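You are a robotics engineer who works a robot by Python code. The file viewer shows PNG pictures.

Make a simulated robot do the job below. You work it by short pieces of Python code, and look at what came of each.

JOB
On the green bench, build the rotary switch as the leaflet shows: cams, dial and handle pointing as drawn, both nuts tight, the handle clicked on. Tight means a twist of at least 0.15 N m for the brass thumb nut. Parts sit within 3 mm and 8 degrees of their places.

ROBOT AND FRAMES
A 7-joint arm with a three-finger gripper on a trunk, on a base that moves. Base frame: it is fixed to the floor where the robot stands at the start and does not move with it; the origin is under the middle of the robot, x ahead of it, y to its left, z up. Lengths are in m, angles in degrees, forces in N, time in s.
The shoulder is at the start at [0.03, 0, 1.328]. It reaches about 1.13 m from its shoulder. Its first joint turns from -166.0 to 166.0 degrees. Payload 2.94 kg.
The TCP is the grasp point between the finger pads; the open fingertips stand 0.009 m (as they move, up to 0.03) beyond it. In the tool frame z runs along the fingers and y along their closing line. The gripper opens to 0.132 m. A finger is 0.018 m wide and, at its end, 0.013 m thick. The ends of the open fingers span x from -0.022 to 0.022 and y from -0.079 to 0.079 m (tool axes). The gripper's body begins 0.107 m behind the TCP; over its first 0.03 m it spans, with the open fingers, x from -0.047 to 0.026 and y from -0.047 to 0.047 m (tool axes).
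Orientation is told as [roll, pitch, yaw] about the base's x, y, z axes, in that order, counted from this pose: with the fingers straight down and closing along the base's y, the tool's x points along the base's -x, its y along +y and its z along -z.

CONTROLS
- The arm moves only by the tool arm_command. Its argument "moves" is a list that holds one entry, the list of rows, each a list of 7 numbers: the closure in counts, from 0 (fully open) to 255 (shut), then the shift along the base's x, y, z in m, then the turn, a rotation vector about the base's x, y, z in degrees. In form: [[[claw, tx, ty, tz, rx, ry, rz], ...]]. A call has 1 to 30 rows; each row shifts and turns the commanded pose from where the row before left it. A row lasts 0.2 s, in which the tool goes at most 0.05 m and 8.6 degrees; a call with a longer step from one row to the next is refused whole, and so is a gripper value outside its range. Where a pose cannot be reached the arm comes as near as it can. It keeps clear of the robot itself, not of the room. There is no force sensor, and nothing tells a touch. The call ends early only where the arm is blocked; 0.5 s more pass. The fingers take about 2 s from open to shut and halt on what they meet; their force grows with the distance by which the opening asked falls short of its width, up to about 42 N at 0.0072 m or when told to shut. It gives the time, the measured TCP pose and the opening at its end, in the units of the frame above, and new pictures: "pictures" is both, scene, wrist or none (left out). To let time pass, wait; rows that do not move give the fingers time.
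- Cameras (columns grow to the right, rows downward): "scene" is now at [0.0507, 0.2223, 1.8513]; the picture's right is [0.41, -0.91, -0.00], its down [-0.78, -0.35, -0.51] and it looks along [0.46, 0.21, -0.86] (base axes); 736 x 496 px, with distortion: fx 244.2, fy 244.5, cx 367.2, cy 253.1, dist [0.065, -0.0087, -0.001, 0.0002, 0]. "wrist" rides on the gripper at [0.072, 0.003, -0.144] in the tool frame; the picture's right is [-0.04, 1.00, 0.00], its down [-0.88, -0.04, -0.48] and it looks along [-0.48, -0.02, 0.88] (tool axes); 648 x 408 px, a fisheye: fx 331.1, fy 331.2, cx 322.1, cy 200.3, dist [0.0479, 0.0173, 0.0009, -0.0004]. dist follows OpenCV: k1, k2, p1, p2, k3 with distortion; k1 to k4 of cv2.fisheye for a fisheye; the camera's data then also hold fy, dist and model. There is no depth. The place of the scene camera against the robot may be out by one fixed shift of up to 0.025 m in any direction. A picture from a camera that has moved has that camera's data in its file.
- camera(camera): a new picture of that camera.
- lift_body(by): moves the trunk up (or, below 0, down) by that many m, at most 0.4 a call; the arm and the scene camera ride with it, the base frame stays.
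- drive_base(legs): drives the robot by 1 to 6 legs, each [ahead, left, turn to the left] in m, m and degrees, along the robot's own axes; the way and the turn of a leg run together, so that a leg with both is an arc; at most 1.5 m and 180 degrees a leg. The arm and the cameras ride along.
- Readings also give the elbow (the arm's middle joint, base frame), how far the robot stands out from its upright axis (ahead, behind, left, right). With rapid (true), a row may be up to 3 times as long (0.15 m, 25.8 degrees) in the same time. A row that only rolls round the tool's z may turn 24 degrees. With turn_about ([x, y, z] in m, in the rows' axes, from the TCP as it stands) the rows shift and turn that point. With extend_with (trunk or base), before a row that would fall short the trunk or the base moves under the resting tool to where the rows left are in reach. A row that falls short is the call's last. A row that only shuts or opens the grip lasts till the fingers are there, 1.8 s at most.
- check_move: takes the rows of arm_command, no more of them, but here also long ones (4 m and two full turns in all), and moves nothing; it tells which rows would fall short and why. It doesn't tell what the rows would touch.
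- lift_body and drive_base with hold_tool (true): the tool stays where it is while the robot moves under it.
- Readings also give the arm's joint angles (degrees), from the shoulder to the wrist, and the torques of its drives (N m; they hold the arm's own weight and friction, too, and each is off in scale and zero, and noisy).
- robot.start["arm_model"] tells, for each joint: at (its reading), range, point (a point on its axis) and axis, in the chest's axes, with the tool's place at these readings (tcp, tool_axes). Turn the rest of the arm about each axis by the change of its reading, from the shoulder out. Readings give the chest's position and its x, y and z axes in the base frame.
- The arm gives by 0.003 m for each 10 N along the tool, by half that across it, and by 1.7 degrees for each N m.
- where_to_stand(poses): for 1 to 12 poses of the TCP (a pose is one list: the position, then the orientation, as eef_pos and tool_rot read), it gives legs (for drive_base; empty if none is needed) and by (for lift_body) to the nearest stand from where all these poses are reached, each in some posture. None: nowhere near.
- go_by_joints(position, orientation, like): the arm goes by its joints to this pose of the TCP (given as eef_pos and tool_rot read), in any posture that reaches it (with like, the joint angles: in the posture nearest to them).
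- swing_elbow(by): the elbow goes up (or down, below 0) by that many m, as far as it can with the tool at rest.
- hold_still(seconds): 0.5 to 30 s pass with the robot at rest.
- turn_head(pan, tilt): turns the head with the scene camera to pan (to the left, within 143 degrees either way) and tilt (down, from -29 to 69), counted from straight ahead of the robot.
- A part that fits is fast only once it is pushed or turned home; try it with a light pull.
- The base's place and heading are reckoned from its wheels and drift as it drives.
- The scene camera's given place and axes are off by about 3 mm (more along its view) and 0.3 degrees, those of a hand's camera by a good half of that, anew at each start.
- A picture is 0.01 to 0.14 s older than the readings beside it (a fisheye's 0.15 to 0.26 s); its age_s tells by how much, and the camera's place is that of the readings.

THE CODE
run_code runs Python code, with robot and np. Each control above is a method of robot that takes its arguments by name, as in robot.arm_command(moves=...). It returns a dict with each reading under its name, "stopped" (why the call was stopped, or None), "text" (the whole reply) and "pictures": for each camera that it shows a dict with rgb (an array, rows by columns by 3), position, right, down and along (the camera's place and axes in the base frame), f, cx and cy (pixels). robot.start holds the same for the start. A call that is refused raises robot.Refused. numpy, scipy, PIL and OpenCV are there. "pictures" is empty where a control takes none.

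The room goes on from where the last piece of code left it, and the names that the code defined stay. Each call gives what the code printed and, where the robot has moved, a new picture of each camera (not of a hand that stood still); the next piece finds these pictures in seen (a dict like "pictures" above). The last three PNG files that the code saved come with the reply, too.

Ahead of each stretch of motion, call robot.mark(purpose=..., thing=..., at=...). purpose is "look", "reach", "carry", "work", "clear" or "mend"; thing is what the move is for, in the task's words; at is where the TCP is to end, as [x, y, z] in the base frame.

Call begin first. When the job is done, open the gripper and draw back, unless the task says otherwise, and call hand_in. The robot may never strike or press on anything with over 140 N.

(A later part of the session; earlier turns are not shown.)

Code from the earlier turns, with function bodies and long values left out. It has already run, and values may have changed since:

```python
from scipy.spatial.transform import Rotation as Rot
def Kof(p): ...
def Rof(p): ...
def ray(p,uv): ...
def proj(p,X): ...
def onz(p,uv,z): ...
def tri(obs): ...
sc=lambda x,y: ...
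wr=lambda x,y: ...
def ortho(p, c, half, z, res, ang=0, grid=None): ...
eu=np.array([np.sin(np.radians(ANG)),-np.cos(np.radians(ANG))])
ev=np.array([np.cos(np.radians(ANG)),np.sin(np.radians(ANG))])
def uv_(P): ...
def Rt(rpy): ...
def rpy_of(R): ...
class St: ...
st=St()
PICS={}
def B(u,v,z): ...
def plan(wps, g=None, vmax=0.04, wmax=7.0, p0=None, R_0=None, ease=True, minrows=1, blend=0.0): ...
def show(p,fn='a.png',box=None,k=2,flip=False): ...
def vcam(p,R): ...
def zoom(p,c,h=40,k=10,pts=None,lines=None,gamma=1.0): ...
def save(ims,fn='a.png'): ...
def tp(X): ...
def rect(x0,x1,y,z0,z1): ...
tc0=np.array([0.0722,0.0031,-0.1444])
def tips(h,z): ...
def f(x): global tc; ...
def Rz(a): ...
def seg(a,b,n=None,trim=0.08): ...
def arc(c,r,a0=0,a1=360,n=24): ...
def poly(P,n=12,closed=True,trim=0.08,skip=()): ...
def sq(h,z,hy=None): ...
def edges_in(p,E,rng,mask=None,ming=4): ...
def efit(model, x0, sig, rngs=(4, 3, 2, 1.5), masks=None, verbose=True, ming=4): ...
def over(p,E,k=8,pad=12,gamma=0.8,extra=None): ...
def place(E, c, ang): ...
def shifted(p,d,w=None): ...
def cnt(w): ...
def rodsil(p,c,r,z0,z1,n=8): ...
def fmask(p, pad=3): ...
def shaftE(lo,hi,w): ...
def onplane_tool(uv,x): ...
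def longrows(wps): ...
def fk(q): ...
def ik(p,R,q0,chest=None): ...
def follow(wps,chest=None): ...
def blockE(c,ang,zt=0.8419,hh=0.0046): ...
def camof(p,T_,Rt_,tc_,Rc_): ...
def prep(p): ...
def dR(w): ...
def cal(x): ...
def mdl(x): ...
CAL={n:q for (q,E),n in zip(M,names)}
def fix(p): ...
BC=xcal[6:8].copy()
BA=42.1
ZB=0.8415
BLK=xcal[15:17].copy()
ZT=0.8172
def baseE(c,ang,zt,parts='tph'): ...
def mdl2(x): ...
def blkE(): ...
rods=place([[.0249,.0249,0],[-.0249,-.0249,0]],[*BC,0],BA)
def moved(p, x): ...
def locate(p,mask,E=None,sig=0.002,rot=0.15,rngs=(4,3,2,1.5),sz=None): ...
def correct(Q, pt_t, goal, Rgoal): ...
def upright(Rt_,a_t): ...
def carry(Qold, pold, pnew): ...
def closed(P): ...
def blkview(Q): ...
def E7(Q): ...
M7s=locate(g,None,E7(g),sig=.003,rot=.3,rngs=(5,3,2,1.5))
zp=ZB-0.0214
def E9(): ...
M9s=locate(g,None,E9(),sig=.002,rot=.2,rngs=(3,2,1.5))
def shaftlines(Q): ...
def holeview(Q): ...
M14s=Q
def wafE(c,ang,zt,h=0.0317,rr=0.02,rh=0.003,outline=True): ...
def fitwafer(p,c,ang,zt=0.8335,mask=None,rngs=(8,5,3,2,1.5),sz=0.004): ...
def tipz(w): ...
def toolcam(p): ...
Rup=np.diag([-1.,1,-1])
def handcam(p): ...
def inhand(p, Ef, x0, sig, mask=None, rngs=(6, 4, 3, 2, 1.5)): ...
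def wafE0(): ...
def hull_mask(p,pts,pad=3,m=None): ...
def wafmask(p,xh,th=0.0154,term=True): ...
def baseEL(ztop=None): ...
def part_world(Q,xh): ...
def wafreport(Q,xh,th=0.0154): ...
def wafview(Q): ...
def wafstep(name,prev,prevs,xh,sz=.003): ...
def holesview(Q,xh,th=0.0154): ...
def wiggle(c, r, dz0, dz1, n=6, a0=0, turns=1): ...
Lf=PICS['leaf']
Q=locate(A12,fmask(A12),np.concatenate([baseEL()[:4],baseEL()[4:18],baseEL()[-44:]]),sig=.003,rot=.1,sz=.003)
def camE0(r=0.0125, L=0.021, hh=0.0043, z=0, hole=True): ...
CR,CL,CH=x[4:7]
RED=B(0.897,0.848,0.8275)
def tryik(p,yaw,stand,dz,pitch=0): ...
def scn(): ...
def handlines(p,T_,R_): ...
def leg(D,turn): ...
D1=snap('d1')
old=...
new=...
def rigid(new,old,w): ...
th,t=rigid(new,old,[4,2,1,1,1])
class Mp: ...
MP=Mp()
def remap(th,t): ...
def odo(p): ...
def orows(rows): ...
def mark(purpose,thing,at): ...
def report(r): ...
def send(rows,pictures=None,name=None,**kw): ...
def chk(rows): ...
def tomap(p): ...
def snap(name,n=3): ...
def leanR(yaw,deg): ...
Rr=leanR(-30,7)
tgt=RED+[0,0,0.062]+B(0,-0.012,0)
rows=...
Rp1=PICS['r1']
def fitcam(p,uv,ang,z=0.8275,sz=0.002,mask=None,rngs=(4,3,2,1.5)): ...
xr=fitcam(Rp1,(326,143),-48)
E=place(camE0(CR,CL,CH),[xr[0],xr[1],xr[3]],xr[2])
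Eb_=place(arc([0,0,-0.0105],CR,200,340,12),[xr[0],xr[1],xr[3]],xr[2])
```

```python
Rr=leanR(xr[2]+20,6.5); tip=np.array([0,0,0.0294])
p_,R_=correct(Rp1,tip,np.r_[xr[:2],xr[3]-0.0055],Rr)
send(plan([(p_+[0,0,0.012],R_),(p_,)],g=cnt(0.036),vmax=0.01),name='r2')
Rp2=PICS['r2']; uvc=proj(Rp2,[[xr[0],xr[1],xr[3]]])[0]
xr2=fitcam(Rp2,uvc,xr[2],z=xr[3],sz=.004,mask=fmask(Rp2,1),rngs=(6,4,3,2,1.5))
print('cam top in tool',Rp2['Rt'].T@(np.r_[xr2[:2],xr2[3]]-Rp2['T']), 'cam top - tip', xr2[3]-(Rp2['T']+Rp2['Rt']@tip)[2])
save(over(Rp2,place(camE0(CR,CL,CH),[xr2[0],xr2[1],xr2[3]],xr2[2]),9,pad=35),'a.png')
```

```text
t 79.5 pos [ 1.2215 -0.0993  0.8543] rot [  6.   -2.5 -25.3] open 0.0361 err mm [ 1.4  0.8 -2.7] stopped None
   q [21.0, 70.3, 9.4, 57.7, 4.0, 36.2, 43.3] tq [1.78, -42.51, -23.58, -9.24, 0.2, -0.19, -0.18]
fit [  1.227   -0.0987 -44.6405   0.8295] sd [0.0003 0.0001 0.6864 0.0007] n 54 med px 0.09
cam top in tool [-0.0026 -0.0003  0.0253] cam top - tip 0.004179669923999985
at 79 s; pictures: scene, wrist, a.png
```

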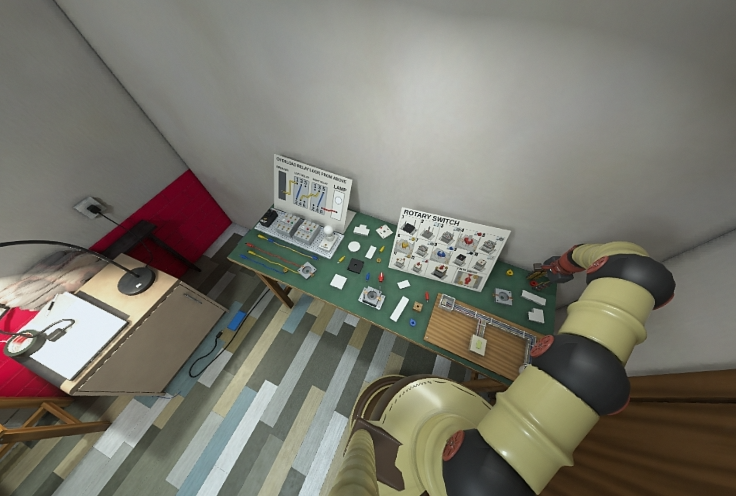

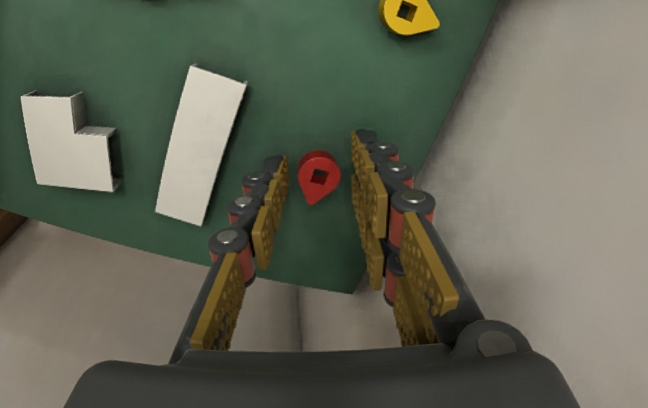

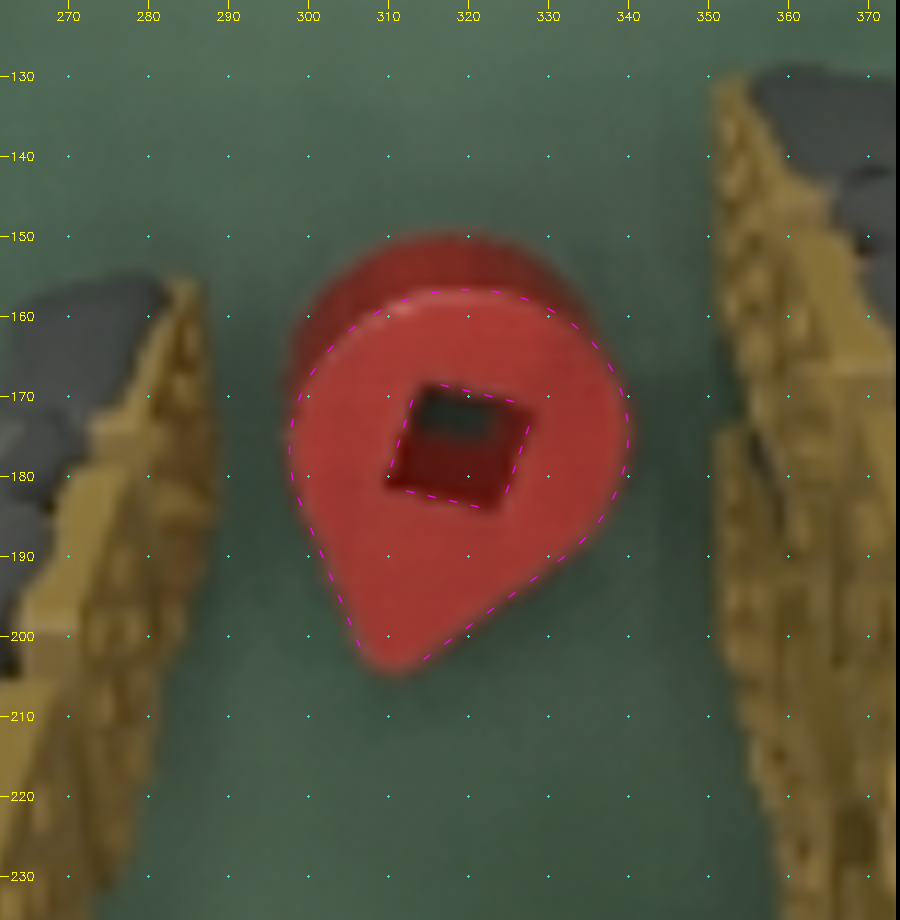

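```python
d=-0.0024*st.R[:,0]; d[2]=-0.0023
send(plan([(st.p+d,)],vmax=0.004)+[[cnt(0.019),0,0,0,0,0,0]],name='r3')
Rp3=PICS['r3']
def camhand(p,x0,sig=[.003,.002,.002,5,3,3],rngs=(5,3,2,1.5)):
    E0=np.concatenate([camE0(CR,CL,CH)]); x,q,E=inhand(p,E0,x0,sig,rngs=rngs); return x,q,E
xc,q,E=camhand(Rp3,[0,0,-0.023,-20,0,0])
save(over(q,E,9,pad=35),'a.png')
```

```text
t 81.1 pos [ 1.2231 -0.0996  0.8535] rot [  6.   -2.3 -24.8] open 0.024 err mm [ 0.8  1.6 -1.2] stopped None
   q [21.3, 70.8, 9.2, 57.1, 4.3, 36.8, 42.4] tq [1.7, -42.05, -23.53, -9.29, 0.11, -0.13, -0.14]
fit [  0.0018   0.0006  -0.0249 -20.729   -3.548    0.8474] sd [0.0005 0.0001 0.0011 0.7371 1.538  1.3308] n 54 med px 0.16
at 81 s; pictures: scene, wrist, a.png
```

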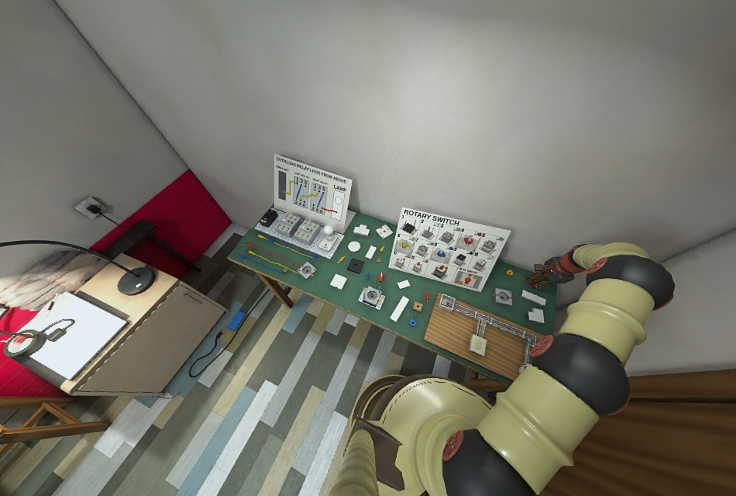

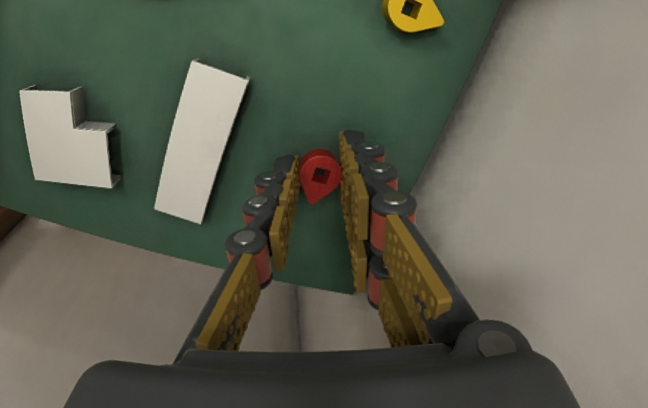

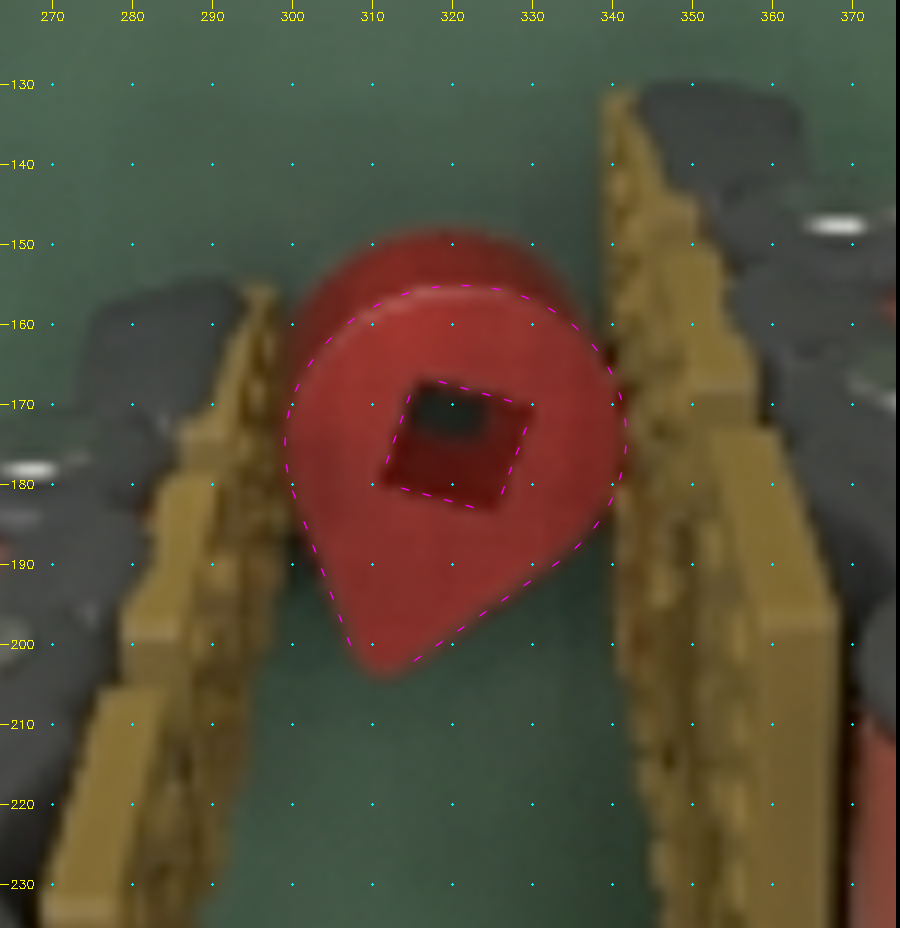

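```python
def camfull(th=0.0105,az=180):
    # top outline, hole, plus the bottom rim and the hole's far bottom edge as seen from direction az (part frame, deg)
    return np.concatenate([camE0(CR,CL,CH),arc([0,0,-th],CR,az-50,az+50,12)])
x=efit(lambda x:[(p,place(camfull(x[4],270),[x[0]+dx[0],x[1]+dx[1],x[3]+dx[2]],x[2])) for p,dx in ((Rp1,[0,0,0]),(Rp2,x[5:8]))],[*xr,0.0105,*(xr2[[0,1,3]]-xr[[0,1,3]])],[.002,.002,3,.002,.002,.001,.001,.001],rngs=(2,1.5)); CT=x[4]
mark('carry','red cam',np.r_[BC,0.893])
send(plan([(st.p+B(0,-0.004,0.03),)],vmax=0.012),name='r4')
def camhand(p,x0,sig=[.003,.002,.002,5,3,3],rngs=(4,3,2,1.5),mask=None):
    az=180-(x0[3]-90); E0=camfull(CT,az); return inhand(p,E0,x0,sig,rngs=rngs,mask=mask)
xc3,_,_=camhand(Rp3,[0.0018,0.0006,-0.0249,-20.7,0,0])
xc,q,E=camhand(PICS['r4'],np.r_[xc3[:4],0,0])
save(over(q,E,9,pad=35),'a.png')
```

```text
fit [  1.2254  -0.0991 -44.539    0.8302   0.0099   0.0016   0.0004  -0.0007] sd [0.0003 0.0001 0.5002 0.0007 0.0003 0.0003 0.0001 0.0007] n 130 med px 0.1
t 82.4 pos [ 1.2205 -0.1057  0.8837] rot [  6.   -2.3 -24.8] open 0.024 err mm [ 1.1 -1.9 -1. ] stopped None
   q [21.4, 66.8, 9.7, 60.1, 4.2, 37.2, 42.2] tq [2.03, -41.19, -24.19, -9.89, 0.14, -0.07, -0.18]
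fit [  0.0014   0.0006  -0.0241 -20.2588  -5.234    1.9118] sd [0.0003 0.0001 0.0007 0.6918 1.1418 0.7315] n 66 med px 0.17
fit [  0.0012   0.0006  -0.0237 -20.1554  -5.4169   1.9046] sd [0.0003 0.0001 0.0007 0.6947 1.1668 0.7519] n 66 med px 0.19
at 82 s; pictures: scene, wrist, a.png
```

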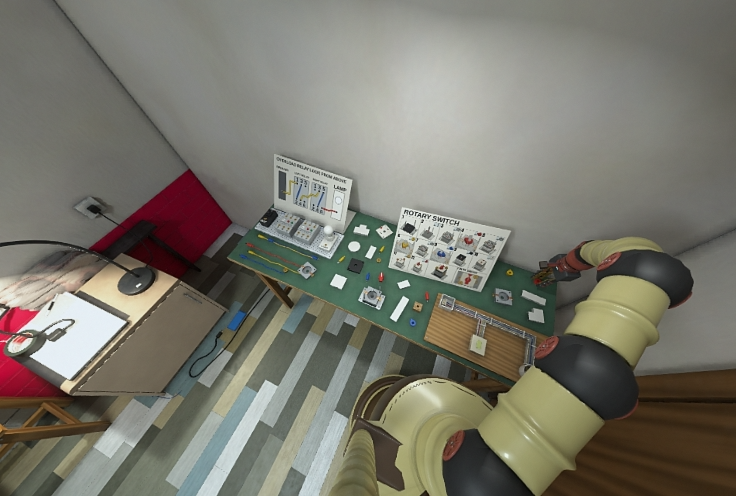

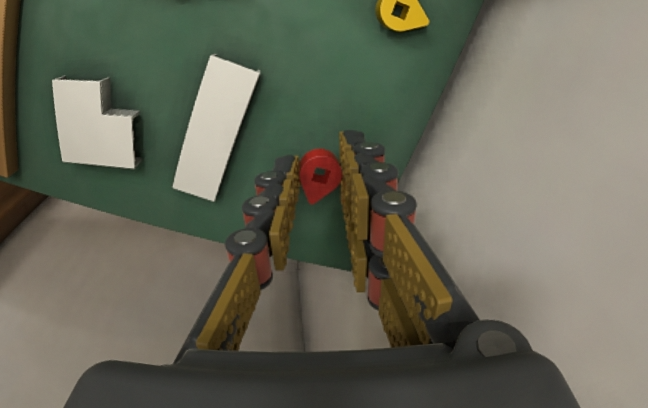

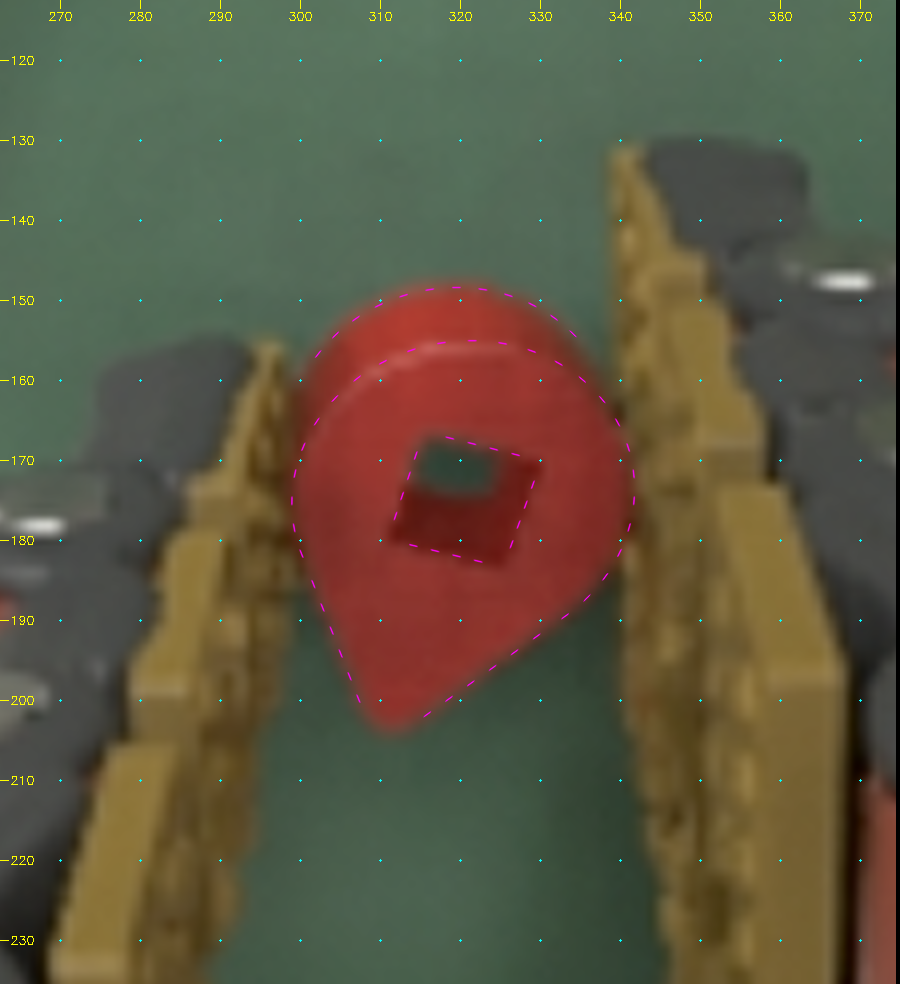

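```python
def relpose(p,x):  # part pose in the tool frame, from an in-hand fit
    return Rup.T@np.array(x[:3]), Rup.T@dR([x[4],x[5],0])@Rz(x[3]-90)
def partR(ang): return Rz(ang-90)
# tilt: as it lay on the bench when the grip closed
Rrel=Rp3['Rt'].T@partR(xr2[2]-0.3); c_t,Rfit=relpose(PICS['r4'],xc); print(Rot.from_matrix(Rfit.T@Rrel).as_rotvec(degrees=True))
Rrel=Rot.from_matrix([Rrel,Rfit]).mean().as_matrix(); b_t=c_t-Rrel[:,2]*CT
ZS=0.9155
Rg=partR(BA+90)@Rrel.T; print(rpy_of(Rg))
Tg=np.r_[BC,ZS+0.038]-Rg@b_t
def turned(R,a): return Rz(a)@R
rows=plan([(B(0.875,0.76,0.94),turned(st.R,12)),(B(0.70,0.58,0.99),turned(st.R,60)),(B(0.45,0.49,1.0),turned(st.R,130)),(Tg,Rg)],vmax=0.04,wmax=7.5,blend=1.0)
print(len(rows))
if chk(rows):
    send(rows,name='r5'); show(PICS['r5'],'a.png',k=2.4,flip=True)
```

```text
[-0.2058 -0.5989 -0.1236]
[  5.6649  -2.1012 152.2186]
26
every row is in reach
t 88.8 pos [0.544  0.1199 0.9878] rot [  5.7  -2.  152.4] open 0.024 err mm [1.  0.1 0.9] stopped None
   q [-40.3, 28.5, 28.4, 97.6, 7.8, 30.1, -76.8] tq [1.97, -30.59, -16.03, -6.78, 0.19, 0.62, -0.19]
at 89 s; pictures: scene, wrist, a.png
```

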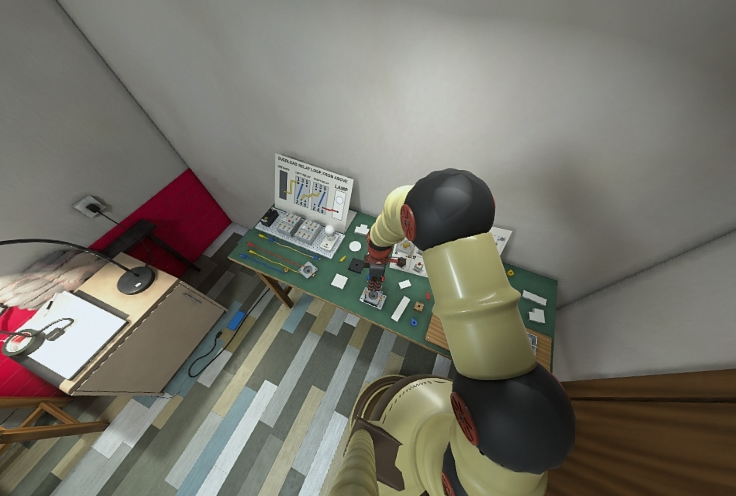

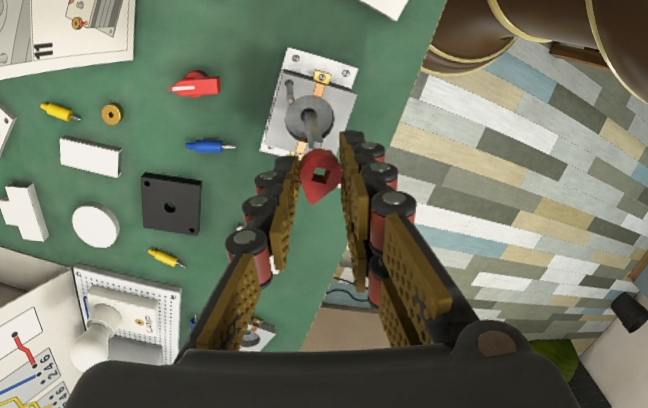

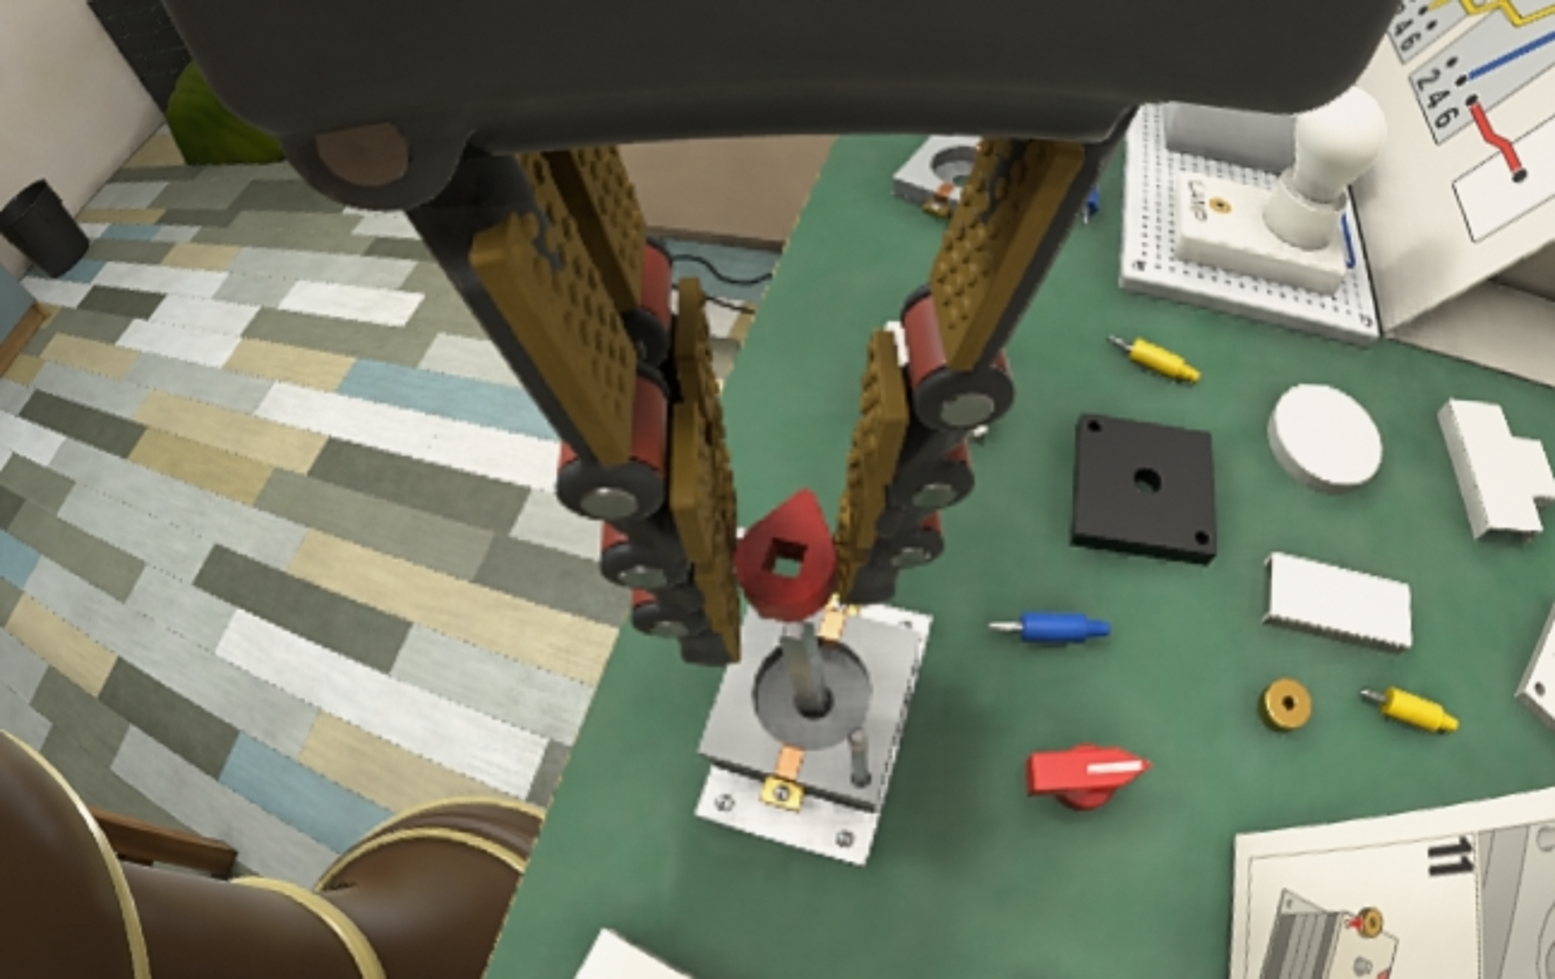

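```python
def covE(c,ang,zt,h=0.0317,rc=0.006,rh=0.0029):
    return place(np.concatenate([poly(sq(h,zt),12),arc([0,0,zt],rc,n=10),arc([.025,.025,zt],rh,n=6),arc([-.025,-.025,zt],rh,n=6)]),[c[0],c[1],0],ang)
cs=onz(M9s,[(207,69.3),(158.5,123)],0.8306); a0=np.degrees(np.arctan2(*(cs[0]-cs[1])[1::-1]))+45; print(a0)
x=efit(lambda x:[(p,covE(x[:2],x[2],x[3],x[4],x[5])) for p in (M9s,CAL['s4'],M14s,M7s)],[*cs.mean(0)[:2],a0,0.8306,.0317,.006],[.002,.002,3,.002,.0003,.001],rngs=(3,2,1.5)); xcov=x
def visible(p,E,boxes):
    # boxes: (centre xy, angle, hx, hy, z0, z1)
    o=p['position'];X=E[:,0];ok=np.ones(len(E),bool)
    for c,ang,hx,hy,z0,z1 in boxes:
        R=Rz(ang-90); a=(o-np.r_[c[:2],0])@R; b=(X-np.r_[c[:2],0])@R; d=b-a
        lo=np.array([-hx,-hy,z0]);hi=np.array([hx,hy,z1])
        with np.errstate(divide='ignore',invalid='ignore'):
            t1=(lo-a)/d;t2=(hi-a)/d
        tn=np.minimum(t1,t2).max(1);tf=np.maximum(t1,t2).min(1); L=np.linalg.norm(d,axis=1)
        ok&=~((tn<tf)&((1-tn)*L>0.004))
    return E[ok]
STK=dict(top=0.858,kind='wafer',cover_on_bench=True)
def stackE(p):
    zt=STK['top']; E=[poly(sq(0.0516,zp,0.0339),16)]
    cam=(p['position']-np.r_[BC,0])@Rz(BA-90)
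    for ax in (0,1):
        for sg in (1,-1):
            if sg*cam[ax]>0.036 and ax==0: E.append(seg([sg*.0317,-.0317,zp],[sg*.0317,.0317,zp],14))
    E=[place(np.concatenate(E),[*BC,0],BA)]
    if STK['kind']=='wafer':
        E.append(place(np.concatenate([poly(sq(.0317,zt),12),arc([0,0,zt],.0206,15,165,10),arc([0,0,zt],.0206,195,345,10)]),[*BC,0],BA))
    else: E.append(place(poly(sq(STK.get('h',.0317),zt),12),[*BC,0],BA))
    E.append(place(poly(sq(.0165,.8424),8),[*BLK,0],41.9))
    if STK['cover_on_bench']: E.append(covE(xcov[:2],xcov[2],xcov[3],xcov[4],xcov[5])[:58])
    boxes=[(BC,BA,.0325,.0325,zp+.001,zt-0.001),(BC,BA,.042,.008,ZB,min(zt,0.891)+.001),(BC,BA,.0055,.0055,zt,.917)]+[(r,BA,.0035,.0035,zt,.918) for r in rods]
    return visible(p,np.concatenate(E),boxes)
def cammask(p,xc):
    q=handcam(p); R=dR([xc[4],xc[5],0])@Rz(xc[3]-90); P=np.r_[camE0(CR,CL,CH)[:,0],[[0,CL,0]]]
    return hull_mask(q,np.r_[P,P-[0,0,CT]]@R.T+xc[:3],2,fmask(p))
R5=PICS['r5']; m=cammask(R5,xc)
R5s=locate(R5,m,stackE(R5),sig=.003,rot=.3,sz=.003,rngs=(7,5,3,2,1.5))
xc,q,E=camhand(R5,xc,[.001,.001,.001,2,1,1],rngs=(2,1.5))
def shafttop(Q,z=None): return [proj(Q,place(closed(sq(.0027,ZS)),[*BC,0],BA))]
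save([over(R5s,stackE(R5s),4),zoom(R5s,(318,150),(22,35),12,gamma=.8,lines=shafttop(R5s))],'a.png')
```

```text
45.870577917278254
fit [ 0.5353  0.2934 46.4567  0.8299  0.0318  0.0062] sd [0.0001 0.0002 0.1602 0.0002 0.0001 0.0001] n 252 med px 0.24
fit [-0.0022  0.0022  0.0001 -0.6661 -0.8684 -0.4125] sd [0.0005 0.0003 0.0004 0.1249 0.1845 0.0525] n 143 med px 0.24
tcp [0.5412 0.1227 0.9876] cmd [0.543  0.1198 0.9869] true-cmd mm [-1.8  2.9  0.8] rpy [  5.88  -0.97 152.01]
fit [  0.0014   0.0007  -0.0241 -20.5077  -6.465    2.6183] sd [0.0002 0.0001 0.0006 0.6782 0.8101 0.6332] n 63 med px 0.22
at 89 s; pictures: a.png
```

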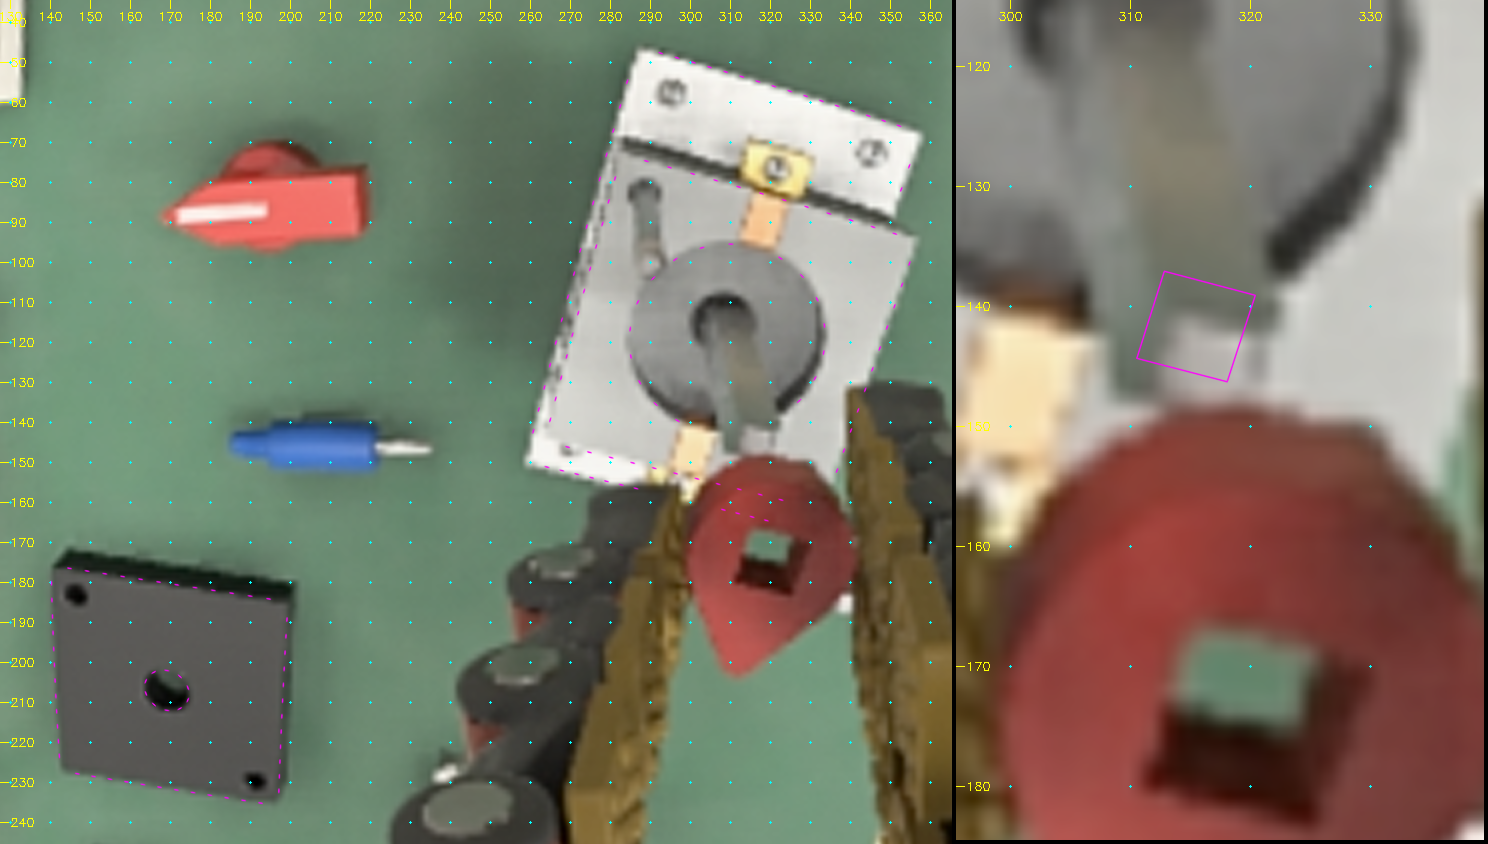

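```python
STK['cover_on_bench']=False
def stackR(p): return np.concatenate([stackE(p)]+[visible(p,rodsil(p,r,.0024,STK['top']+.004,0.9145,6),[(BC,BA,.0055,.0055,STK['top'],.917)]) for r in rods])
g=moved(R5,np.r_[-0.0015,0.002,0,0,0,0])
R5s=locate(g,m,stackR(g),sig=.003,rot=.2,sz=.003,rngs=(5,3,2,1.5))
save([over(R5s,np.concatenate([stackR(R5s),covE(xcov[:2],xcov[2],xcov[3],xcov[4],xcov[5])]),4),zoom(R5s,(318,150),(22,35),12,gamma=.8,lines=shafttop(R5s))],'a.png')
tp_=onz(R5s,[(316.3,144.8)],ZS)[0]; print('shaft tip offset',(uv_(tp_)-uv_(BC))*1000, 'A12:',(uv_(onz(Q,[(323.3,149.3)],ZS)[0])-uv_(BC))*1000)
print(tri([(R5s,(316.3,144.8)),(Q,(323.3,149.3))]))
print('rod tip',onz(R5s,[(290.3,100.3)],0.9163)[0],rods[0])
```

```text
fit [ 0.0004 -0.0012  0.0014 -0.1197 -0.4884 -0.1051] sd [0.0004 0.0003 0.0006 0.1335 0.1593 0.1304] n 97 med px 0.26
tcp [0.5423 0.1213 0.9889] cmd [0.543  0.1198 0.9869] true-cmd mm [-0.7  1.5  2.1] rpy [  5.58  -1.56 152.32]
shaft tip offset [-1.3919 -1.4854] A12: [-0.0749  0.6379]
(array([0.5392, 0.1186, 0.9181]), [0.0008, 0.0008])
rod tip [0.5737 0.1167 0.9163] [0.575  0.1164 0.    ]
at 89 s; pictures: a.png
```

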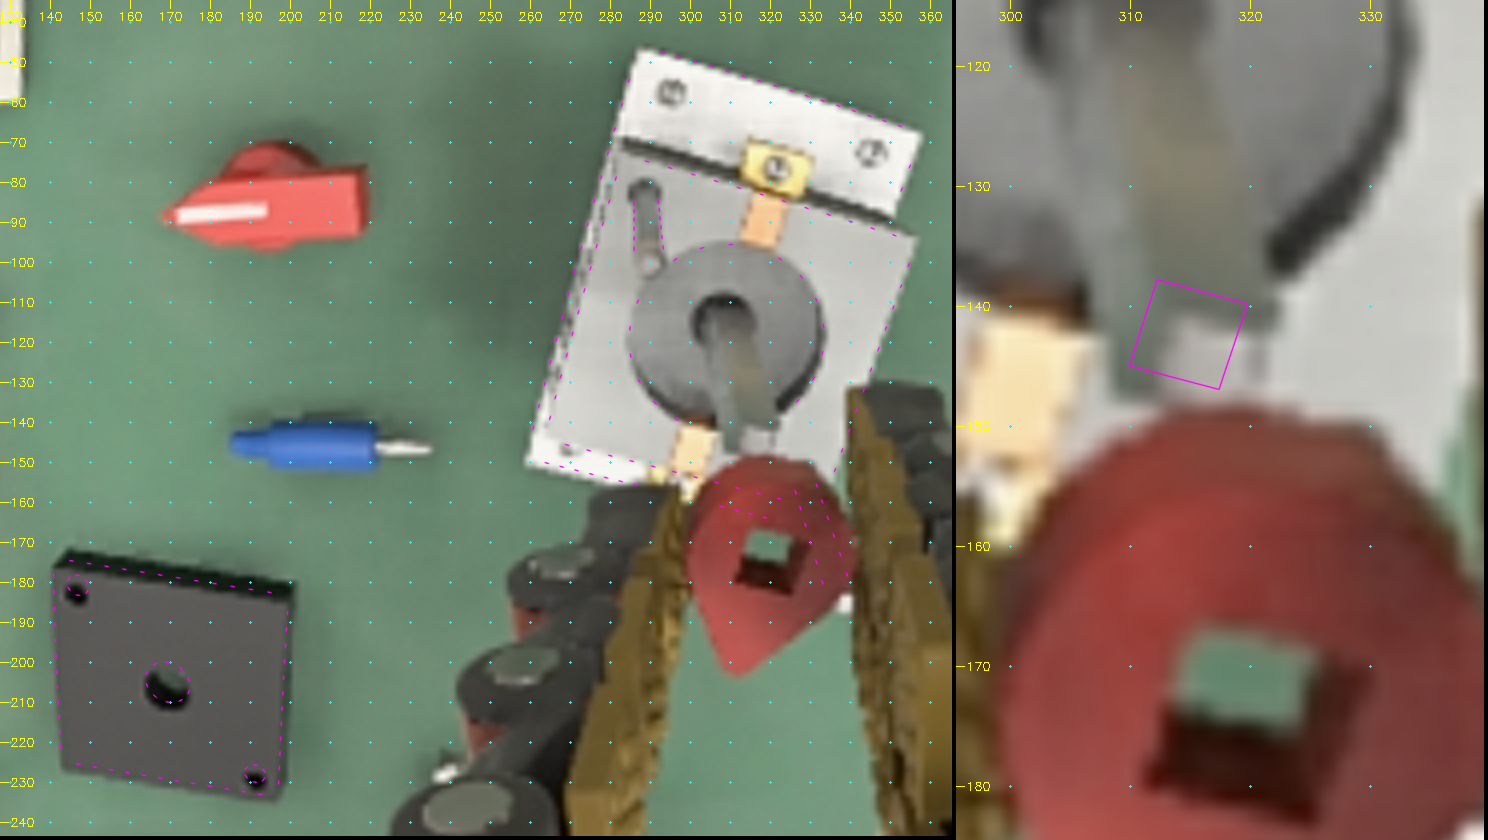

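```python
ZS=0.917; SH=onz(R5s,[(316.3,144.8)],ZS)[0]; print((uv_(SH)-uv_(BC))*1000)
xc_=np.r_[0.0013,0.0006,-0.0239,-20.3,-5.7,2.1]
c_t,Rrel=relpose(R5,xc_); b_t=c_t-Rrel[:,2]*CT
def camreport(Q,goal_ang):
    b=Q['T']+Q['Rt']@b_t; Rp=Q['Rt']@Rrel
    print('cam bottom above tip mm %.1f'%((b[2]-SH[2])*1000),'offset uv mm',((uv_(b)-uv_(SH))*1000).round(2),'angle err',((np.degrees(np.arctan2(Rp[1,1],Rp[0,1]))-goal_ang+180)%360-180).round(2),'tilt',np.degrees(Rp[:2,2]).round(2)); return b
camreport(R5s,BA+90)
Rg=partR(BA+90)@Rrel.T
p_,R_=correct(R5s,b_t,SH+[0,0,0.0045],Rg)
send(plan([(p_,R_)],vmax=0.012),name='r6')
def camstep(name,prev,prevs,ang,rot=.1):
    p=PICS[name]; g=carry(prevs,prev,p); Q=locate(g,cammask(p,xc_),stackR(g),sig=.002,rot=rot,sz=.003,rngs=(6,4,3,2,1.5)); b=camreport(Q,ang)
    q=handcam(p); hb=lambda z:proj(q,closed(sq(CH,z))@(dR([xc_[4],xc_[5],0])@Rz(xc_[3]-90)).T+xc_[:3])
    save([over(Q,stackR(Q),5),zoom(Q,(320,172),(20,22),16,gamma=.7,lines=[proj(Q,place(closed(sq(.0027,0)),SH,BA)),hb(0),hb(-CT)])],'a.png')
    return p,Q,b
R6,R6s,b=camstep('r6',R5,R5s,BA+90)
```

```text
[-0.9042 -1.1944]
cam bottom above tip mm 38.3 offset uv mm [-0.5   1.77] angle err 0.02 tilt [-0.53  0.14]
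t 90.3 pos [0.5427 0.1183 0.9517] rot [  6.   -2.5 152.3] open 0.024 err mm [ 0.4  0.1 -1.3] stopped None
   q [-40.2, 31.9, 29.5, 96.3, 9.6, 27.0, -78.8] tq [2.17, -29.97, -19.14, -4.55, 0.2, 0.41, -0.21]
fit [ 0.0007  0.0001  0.0017 -0.0448 -0.1417 -0.0581] sd [0.0002 0.0002 0.0006 0.0823 0.0901 0.0821] n 90 med px 0.31
tcp [0.542  0.1186 0.9548] cmd [0.5423 0.1182 0.953 ] true-cmd mm [-0.3  0.5  1.8] rpy [  5.81  -1.79 152.17]
cam bottom above tip mm 4.3 offset uv mm [ 1.19 -0.4 ] angle err -0.13 tilt [-0.22  0.24]
at 90 s; pictures: scene, wrist, a.png
```

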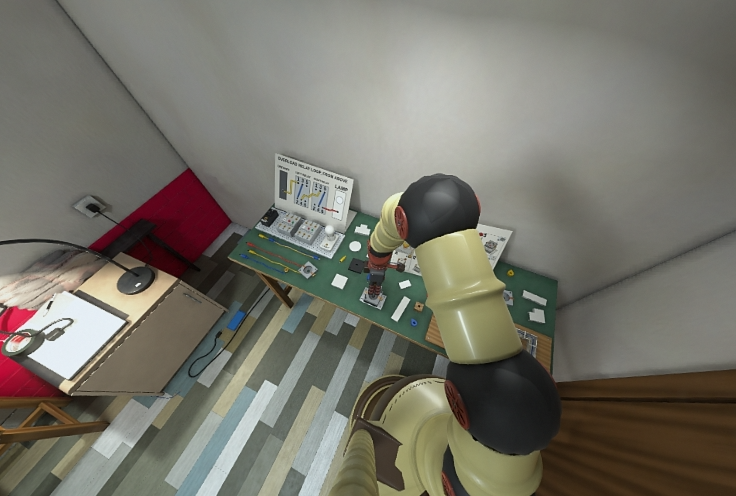

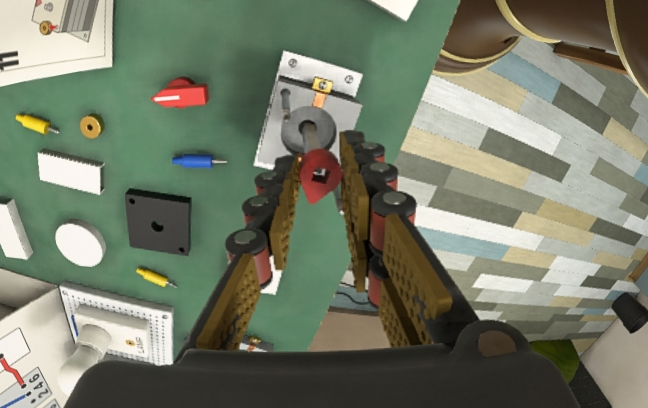

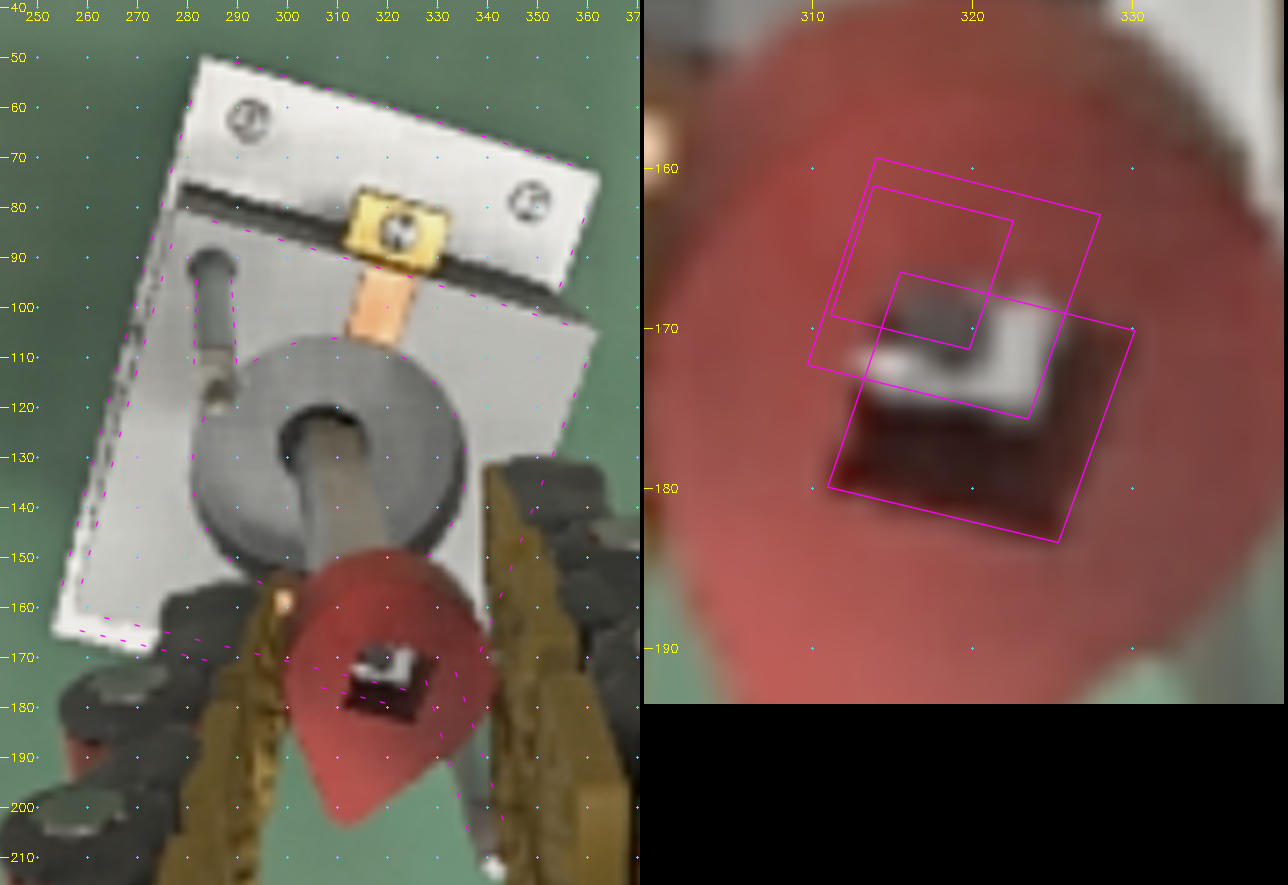

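```python
p1=st.p+B(-0.0012,0.0003,-0.003)
send(plan([(p1,),(p1+[0,0,-0.007],)],vmax=0.0025),name='r7')
R7,R7s,b=camstep('r7',R6,R6s,BA+90)
x_,q,E=camhand(R7,xc_,[.001,.001,.001,2,3,3],rngs=(2,1.5))
```

```text
t 91.8 pos [0.543  0.1207 0.9431] rot [  6.   -2.4 152.4] open 0.024 err mm [1.3 1.5 0.1] stopped None
   q [-40.2, 33.2, 29.7, 95.3, 9.8, 26.6, -79.0] tq [1.9, -30.19, -19.31, -4.55, 0.2, 0.35, -0.21]
fit [-0.0001 -0.0011  0.0022 -0.0509 -0.0969 -0.0296] sd [0.0002 0.0002 0.0012 0.0815 0.0909 0.0829] n 83 med px 0.27
tcp [0.5423 0.1199 0.9482] cmd [0.5417 0.1193 0.943 ] true-cmd mm [0.6 0.7 5.2] rpy [  5.86  -1.66 152.22]
cam bottom above tip mm -2.4 offset uv mm [0.54 0.7 ] angle err -0.07 tilt [-0.32  0.35]
fit [  0.0014   0.0007  -0.0241 -20.3018  -8.4995   2.9406] sd [0.0002 0.0001 0.0006 0.707  1.1386 0.8638] n 61 med px 0.15
at 92 s; pictures: scene, wrist, a.png
```

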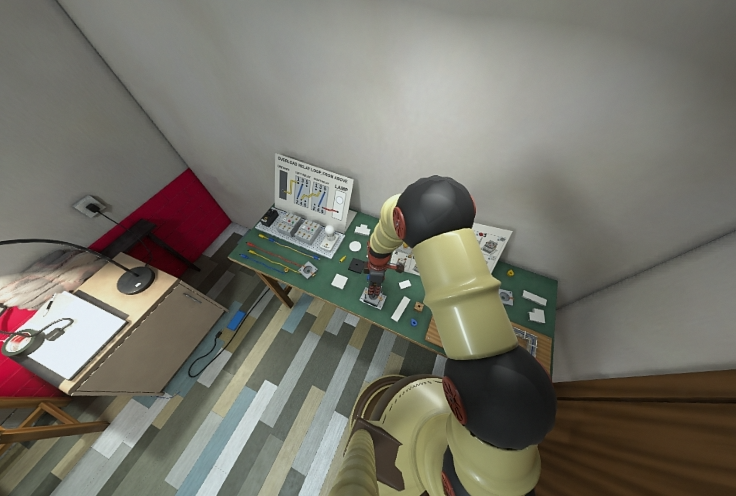

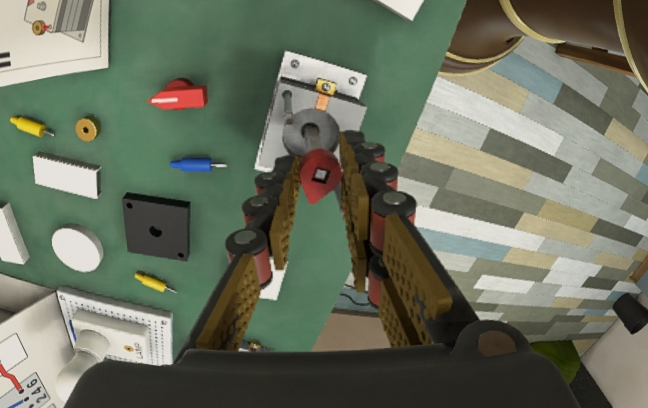

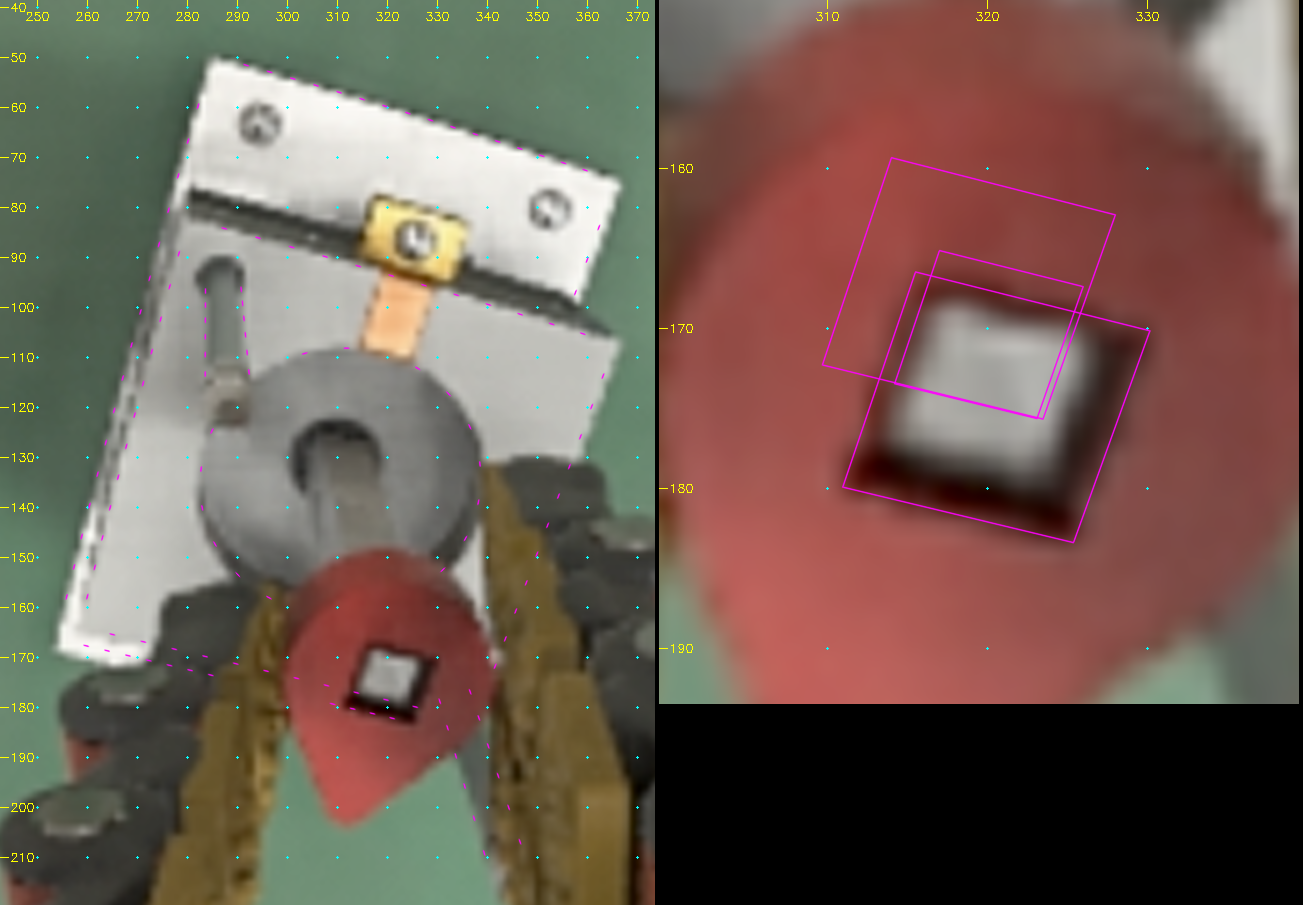

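```python
send(plan([(st.p+B(0.0002,0.0002,0.8915-st.mp[2]),)],vmax=0.01),name='r8')
R8=PICS['r8']; x_,q,E=camhand(R8,xc_,[.001,.001,.001,2,3,3],rngs=(2,1.5))
save(zoom(R8,(320,150),(85,85),5,gamma=.8),'b.png')
if abs(st.mp[2]-0.8915)<0.003:
    mark('clear','red cam',st.p+[0,0,0.085])
    send([[cnt(0.032),0,0,0,0,0,0]]+plan([(st.p+[0,0,0.085],)],g=cnt(0.032),vmax=0.025),name='r9')
    save(zoom(PICS['r9'],(315,120),(65,70),7,gamma=.8),'a.png')
```

```text
t 93.7 pos [0.5437 0.1189 0.8905] rot [  6.   -2.4 152.3] open 0.024 err mm [ 1.7 -0.3 -0.9] stopped None
   q [-40.1, 38.4, 31.6, 91.9, 11.3, 22.9, -80.7] tq [1.72, -30.45, -18.83, -3.78, 0.04, 0.38, -0.16]
fit [  0.0014   0.0006  -0.0241 -19.6997  -7.7699   3.0911] sd [0.0003 0.0001 0.0007 0.8369 1.1836 0.7795] n 51 med px 0.19
t 95.9 pos [0.5438 0.1177 0.9741] rot [  6.   -2.4 152.4] open 0.0315 err mm [ 1.8 -1.5 -2.3] stopped None
   q [-40.0, 29.4, 29.2, 97.0, 8.9, 29.3, -78.1] tq [1.8, -28.69, -19.72, -5.7, 0.16, 0.51, -0.13]
at 96 s; pictures: scene, wrist, b.png, a.png
```

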